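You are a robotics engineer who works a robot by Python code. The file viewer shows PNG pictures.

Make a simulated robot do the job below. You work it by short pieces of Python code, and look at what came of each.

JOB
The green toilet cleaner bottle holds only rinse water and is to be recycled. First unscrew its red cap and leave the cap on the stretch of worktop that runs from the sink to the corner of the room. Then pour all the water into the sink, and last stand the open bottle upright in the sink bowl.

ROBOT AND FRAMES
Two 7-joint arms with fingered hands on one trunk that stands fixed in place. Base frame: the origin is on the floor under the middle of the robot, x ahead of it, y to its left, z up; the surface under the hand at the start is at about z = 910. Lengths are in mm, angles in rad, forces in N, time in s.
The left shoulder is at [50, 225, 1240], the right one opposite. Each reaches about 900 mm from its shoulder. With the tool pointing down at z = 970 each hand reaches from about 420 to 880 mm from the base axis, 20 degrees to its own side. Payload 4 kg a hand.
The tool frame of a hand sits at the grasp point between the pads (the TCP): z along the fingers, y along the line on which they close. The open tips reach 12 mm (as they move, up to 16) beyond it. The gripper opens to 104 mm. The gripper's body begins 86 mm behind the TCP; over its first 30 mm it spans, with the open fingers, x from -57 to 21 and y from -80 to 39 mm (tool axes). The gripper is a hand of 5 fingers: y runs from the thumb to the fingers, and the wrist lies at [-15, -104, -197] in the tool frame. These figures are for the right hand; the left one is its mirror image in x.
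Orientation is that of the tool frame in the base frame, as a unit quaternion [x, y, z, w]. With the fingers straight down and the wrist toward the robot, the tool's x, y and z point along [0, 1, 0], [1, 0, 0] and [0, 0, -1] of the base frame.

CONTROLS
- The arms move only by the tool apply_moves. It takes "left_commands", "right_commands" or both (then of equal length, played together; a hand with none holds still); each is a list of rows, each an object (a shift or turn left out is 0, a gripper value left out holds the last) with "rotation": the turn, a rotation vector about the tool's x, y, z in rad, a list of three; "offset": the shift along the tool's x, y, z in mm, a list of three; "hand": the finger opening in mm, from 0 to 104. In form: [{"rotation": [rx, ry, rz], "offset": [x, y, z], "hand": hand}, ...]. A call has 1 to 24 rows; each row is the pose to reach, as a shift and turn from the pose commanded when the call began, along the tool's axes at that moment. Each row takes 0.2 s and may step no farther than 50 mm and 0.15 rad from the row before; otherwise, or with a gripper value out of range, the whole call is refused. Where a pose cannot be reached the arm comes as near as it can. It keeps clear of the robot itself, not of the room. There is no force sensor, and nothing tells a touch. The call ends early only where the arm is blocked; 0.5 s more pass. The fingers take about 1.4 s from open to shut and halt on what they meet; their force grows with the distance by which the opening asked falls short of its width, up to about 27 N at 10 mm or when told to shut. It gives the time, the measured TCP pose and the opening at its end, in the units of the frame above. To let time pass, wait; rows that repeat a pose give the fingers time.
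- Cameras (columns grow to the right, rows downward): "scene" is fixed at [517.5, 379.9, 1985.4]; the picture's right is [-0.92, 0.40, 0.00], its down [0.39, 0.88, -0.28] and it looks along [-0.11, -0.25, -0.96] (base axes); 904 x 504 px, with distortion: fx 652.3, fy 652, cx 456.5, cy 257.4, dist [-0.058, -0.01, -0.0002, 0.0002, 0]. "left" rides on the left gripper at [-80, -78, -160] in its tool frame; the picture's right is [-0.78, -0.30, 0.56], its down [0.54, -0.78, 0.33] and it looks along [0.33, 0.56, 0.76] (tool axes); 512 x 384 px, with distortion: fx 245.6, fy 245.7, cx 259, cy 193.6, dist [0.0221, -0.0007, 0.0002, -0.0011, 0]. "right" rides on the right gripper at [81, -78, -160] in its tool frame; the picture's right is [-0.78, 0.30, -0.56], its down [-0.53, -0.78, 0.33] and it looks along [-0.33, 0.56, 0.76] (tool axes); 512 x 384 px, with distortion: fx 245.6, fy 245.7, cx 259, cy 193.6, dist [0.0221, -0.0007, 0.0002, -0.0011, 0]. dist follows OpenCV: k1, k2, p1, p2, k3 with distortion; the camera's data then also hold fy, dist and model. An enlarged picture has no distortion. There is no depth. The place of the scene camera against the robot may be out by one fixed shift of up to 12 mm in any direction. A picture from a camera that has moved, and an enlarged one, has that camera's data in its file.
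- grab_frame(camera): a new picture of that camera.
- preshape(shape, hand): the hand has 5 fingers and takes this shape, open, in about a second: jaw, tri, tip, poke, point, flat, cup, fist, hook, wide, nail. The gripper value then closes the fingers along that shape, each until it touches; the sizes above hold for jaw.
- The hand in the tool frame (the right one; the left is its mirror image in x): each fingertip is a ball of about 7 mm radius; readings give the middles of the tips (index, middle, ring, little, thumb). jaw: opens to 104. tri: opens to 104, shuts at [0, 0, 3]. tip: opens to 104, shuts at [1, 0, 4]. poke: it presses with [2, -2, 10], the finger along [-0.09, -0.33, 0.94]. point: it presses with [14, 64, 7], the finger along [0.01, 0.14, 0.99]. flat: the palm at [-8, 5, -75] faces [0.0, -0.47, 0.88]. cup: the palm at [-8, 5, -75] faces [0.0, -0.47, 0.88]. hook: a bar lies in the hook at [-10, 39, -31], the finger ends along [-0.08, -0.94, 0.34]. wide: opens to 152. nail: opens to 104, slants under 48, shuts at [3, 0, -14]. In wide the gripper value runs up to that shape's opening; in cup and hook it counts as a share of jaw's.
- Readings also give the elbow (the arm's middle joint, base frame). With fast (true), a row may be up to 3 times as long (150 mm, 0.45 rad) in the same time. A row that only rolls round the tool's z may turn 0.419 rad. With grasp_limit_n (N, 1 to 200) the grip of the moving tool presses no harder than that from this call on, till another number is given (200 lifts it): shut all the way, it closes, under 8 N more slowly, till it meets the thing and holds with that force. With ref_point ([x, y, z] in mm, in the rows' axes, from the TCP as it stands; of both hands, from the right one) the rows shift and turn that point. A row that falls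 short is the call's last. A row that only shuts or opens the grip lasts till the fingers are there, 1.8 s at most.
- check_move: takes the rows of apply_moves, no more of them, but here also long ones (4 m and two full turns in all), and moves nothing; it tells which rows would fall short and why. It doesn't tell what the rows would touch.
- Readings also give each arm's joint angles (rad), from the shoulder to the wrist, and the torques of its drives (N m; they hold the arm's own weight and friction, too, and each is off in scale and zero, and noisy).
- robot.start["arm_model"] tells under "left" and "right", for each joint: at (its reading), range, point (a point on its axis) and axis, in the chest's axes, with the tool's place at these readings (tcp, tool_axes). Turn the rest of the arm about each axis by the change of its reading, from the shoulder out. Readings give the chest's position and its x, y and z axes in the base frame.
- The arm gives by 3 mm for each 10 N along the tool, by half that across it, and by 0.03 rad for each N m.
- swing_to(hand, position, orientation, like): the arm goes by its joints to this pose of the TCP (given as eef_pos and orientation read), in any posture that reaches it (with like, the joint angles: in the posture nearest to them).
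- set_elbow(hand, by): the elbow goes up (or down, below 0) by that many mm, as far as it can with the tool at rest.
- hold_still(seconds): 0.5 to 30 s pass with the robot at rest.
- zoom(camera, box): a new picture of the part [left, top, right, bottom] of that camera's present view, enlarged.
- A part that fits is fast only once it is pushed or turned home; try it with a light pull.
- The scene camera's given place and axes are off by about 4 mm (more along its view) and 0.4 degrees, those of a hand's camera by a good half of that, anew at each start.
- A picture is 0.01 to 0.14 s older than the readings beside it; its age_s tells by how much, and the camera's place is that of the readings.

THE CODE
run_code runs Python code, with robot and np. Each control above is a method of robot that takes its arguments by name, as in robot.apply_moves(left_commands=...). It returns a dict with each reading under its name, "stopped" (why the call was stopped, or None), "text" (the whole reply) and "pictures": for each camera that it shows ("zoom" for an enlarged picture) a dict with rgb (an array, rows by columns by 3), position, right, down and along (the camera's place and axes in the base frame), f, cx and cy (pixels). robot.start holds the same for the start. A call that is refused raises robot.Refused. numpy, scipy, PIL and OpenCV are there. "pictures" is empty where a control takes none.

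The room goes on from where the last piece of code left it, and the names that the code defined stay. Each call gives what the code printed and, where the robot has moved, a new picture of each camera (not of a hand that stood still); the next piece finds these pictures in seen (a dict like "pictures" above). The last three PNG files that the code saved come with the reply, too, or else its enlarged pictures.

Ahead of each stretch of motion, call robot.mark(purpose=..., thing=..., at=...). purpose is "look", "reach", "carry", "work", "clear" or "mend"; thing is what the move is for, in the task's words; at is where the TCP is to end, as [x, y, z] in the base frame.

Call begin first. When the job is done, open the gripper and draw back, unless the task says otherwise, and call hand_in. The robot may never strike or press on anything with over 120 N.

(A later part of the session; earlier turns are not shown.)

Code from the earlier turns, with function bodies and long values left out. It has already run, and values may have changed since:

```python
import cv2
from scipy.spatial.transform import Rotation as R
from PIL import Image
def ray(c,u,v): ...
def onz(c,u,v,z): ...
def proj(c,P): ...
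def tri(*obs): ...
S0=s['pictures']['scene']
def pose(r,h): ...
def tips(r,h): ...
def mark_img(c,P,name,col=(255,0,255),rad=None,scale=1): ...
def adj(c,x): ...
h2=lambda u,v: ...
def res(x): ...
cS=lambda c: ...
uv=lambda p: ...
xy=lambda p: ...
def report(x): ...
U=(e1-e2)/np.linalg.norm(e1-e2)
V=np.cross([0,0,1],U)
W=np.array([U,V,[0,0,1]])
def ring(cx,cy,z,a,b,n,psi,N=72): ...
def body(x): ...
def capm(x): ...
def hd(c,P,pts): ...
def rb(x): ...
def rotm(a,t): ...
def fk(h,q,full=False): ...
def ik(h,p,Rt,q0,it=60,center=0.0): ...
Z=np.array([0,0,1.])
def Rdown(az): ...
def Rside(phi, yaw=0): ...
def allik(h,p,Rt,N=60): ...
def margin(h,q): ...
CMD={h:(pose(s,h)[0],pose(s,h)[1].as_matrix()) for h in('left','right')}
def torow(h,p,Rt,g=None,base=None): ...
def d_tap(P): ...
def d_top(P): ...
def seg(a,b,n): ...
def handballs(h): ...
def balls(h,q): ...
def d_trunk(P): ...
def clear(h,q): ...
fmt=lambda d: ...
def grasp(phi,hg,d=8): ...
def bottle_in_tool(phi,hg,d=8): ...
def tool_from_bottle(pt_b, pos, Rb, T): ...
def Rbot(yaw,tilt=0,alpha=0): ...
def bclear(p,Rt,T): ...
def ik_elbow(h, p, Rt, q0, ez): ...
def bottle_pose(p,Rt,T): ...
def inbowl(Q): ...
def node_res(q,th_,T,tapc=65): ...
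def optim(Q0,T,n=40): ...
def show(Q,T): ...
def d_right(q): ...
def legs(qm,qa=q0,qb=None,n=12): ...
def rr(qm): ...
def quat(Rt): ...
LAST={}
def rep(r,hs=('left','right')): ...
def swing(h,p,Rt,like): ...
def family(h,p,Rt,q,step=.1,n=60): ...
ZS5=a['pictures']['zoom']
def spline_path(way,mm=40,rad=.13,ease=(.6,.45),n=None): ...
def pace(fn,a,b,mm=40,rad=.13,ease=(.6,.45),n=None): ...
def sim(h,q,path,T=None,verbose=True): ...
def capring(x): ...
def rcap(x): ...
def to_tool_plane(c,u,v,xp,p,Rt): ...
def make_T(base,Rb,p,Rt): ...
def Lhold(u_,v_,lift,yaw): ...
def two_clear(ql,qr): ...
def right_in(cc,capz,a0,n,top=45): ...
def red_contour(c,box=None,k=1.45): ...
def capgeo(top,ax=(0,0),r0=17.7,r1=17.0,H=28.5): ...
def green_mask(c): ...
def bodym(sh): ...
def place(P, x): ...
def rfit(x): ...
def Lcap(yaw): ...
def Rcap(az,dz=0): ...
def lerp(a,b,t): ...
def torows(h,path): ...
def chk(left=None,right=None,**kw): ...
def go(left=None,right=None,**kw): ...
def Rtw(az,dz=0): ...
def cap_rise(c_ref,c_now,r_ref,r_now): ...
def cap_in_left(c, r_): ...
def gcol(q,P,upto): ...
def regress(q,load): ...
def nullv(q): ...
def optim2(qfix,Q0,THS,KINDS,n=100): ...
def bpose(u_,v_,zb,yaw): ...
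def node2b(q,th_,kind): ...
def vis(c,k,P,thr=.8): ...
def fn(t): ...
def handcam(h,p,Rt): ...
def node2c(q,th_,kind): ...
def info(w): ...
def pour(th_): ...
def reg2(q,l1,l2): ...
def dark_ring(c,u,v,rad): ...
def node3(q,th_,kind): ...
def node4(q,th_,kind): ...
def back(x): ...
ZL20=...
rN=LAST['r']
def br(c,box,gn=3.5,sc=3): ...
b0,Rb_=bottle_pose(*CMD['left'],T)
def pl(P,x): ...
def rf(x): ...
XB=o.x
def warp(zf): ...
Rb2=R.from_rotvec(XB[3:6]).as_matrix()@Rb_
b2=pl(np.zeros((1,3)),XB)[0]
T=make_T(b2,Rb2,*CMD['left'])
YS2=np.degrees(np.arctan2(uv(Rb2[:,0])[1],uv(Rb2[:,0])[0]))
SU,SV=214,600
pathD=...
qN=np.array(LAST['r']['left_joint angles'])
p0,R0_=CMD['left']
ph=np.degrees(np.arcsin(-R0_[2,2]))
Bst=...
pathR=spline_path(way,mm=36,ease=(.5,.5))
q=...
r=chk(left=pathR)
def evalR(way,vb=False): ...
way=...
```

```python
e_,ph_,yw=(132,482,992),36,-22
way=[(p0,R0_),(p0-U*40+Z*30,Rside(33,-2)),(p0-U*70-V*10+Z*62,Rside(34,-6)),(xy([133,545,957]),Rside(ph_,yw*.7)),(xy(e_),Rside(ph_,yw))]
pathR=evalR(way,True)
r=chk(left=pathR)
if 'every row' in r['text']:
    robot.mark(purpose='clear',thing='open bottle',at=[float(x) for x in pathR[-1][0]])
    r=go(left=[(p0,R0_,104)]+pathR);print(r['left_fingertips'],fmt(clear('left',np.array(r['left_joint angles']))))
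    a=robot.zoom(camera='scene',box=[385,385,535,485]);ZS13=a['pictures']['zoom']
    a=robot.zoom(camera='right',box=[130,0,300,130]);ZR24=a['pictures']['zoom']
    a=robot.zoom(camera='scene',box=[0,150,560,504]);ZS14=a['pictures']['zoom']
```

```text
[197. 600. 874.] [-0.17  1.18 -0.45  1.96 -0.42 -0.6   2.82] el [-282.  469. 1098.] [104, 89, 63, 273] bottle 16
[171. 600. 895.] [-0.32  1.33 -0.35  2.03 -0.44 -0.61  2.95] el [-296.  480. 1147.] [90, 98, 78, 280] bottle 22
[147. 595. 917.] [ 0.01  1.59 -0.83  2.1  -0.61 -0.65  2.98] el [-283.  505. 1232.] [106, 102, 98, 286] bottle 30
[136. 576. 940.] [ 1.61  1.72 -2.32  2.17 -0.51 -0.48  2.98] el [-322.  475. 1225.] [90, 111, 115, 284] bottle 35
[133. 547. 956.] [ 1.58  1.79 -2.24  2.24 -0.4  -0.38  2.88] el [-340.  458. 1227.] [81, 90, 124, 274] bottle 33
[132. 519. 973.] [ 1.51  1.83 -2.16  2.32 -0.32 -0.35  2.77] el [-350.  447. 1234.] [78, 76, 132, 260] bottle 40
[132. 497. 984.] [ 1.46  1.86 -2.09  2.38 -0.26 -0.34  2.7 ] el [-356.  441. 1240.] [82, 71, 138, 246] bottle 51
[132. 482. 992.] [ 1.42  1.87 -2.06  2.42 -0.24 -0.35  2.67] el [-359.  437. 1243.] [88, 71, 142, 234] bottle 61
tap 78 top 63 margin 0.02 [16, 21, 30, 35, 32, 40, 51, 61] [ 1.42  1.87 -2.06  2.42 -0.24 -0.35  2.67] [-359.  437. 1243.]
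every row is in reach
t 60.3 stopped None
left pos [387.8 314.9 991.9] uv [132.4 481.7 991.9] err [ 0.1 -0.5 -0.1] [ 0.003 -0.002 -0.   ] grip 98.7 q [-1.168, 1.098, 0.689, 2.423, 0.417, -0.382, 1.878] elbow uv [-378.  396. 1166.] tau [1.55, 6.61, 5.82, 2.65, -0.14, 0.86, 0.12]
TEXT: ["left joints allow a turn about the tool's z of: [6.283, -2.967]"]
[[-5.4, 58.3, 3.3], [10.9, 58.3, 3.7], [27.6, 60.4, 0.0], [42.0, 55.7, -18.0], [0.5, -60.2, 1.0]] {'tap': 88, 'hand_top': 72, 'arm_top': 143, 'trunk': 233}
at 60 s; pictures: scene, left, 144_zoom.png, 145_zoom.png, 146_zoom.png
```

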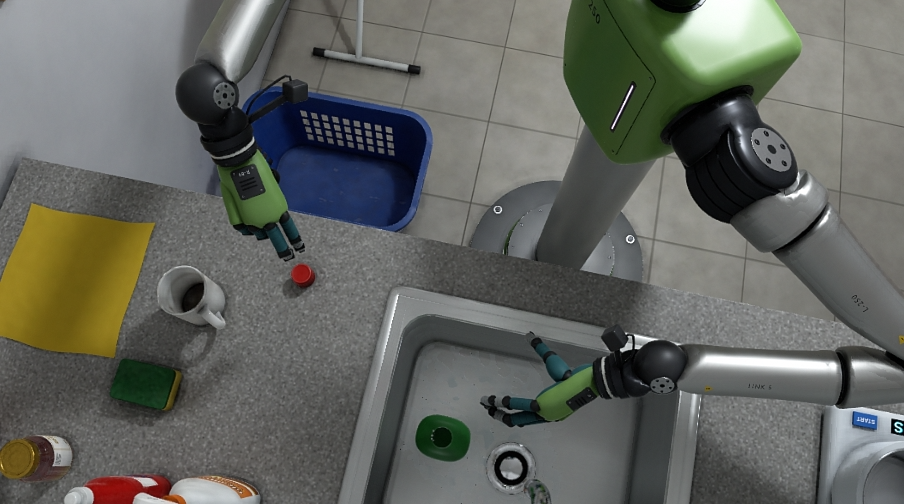

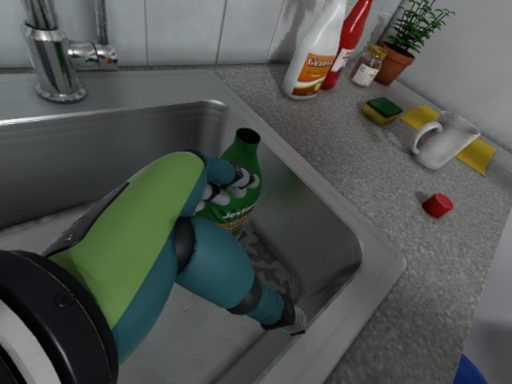

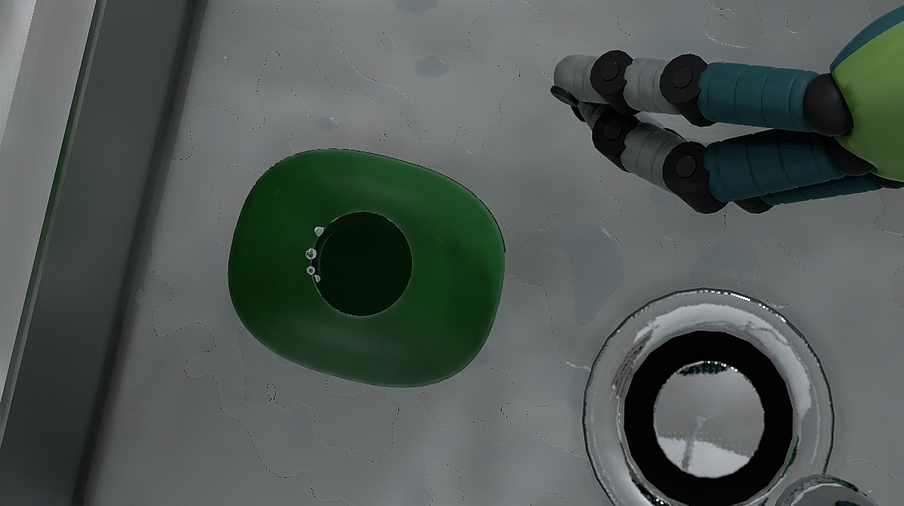

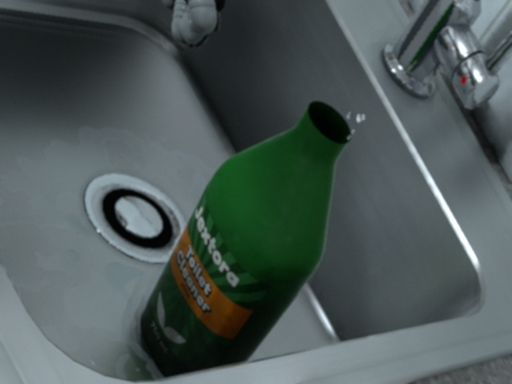

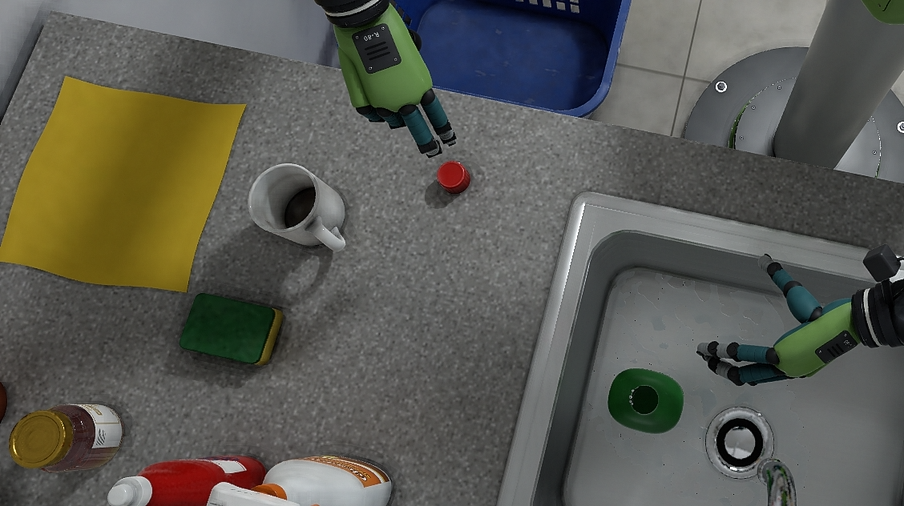

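```python
m,e=tri((cS(ZS13),363,264),(adj(ZR24,np.r_[0,0,0,XB[6:9]]),329,122));print('mouth',uv(m),e,'shoulder centre',uv(onz(cS(ZS13),367,268,739+160)))
print('cap',uv(onz(cS(ZS14),451,175,937)))
A_=S0['rgb'].astype(float);B_=seen['scene']['rgb'].astype(float)
d=np.abs(cv2.GaussianBlur(A_,(0,0),1)-cv2.GaussianBlur(B_,(0,0),1)).max(2)
Image.fromarray(np.clip(d*5,0,255).astype(np.uint8)).save('a.png')
a=robot.zoom(camera='scene',box=[754,384,904,504]);Image.fromarray(np.hstack([ZS5['rgb'][:,400:],a['pictures']['zoom']['rgb'][:,400:]])).save('b.png')
```

```text
mouth [212.935 598.932 985.06 ] [0.1, 0.1] shoulder centre [213.278 598.917 899.   ]
cap [500.25 390.17 937.  ]
at 60 s; pictures: a.png, b.png
```

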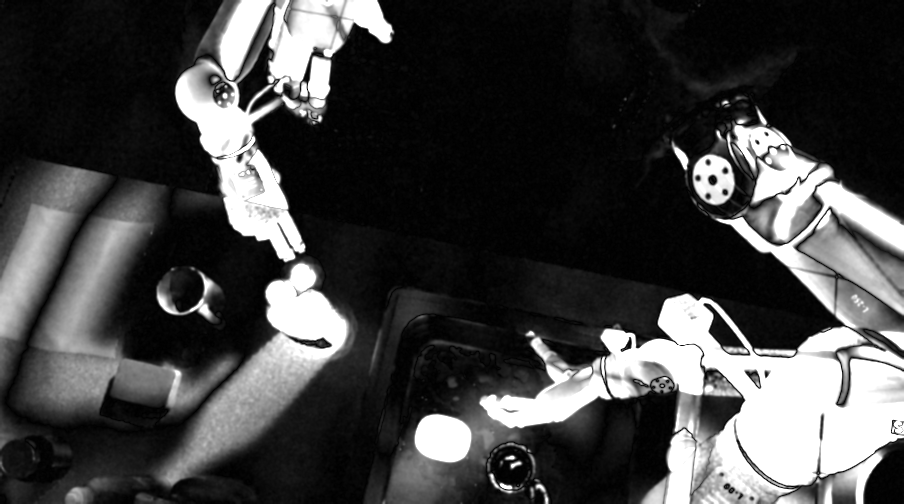

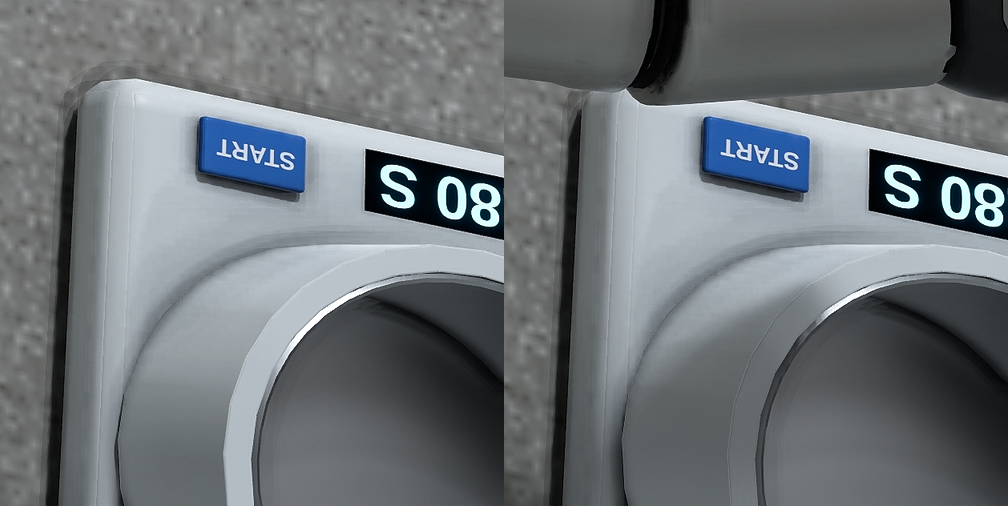

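Request:
hand_in()

```text
Handed in.
```

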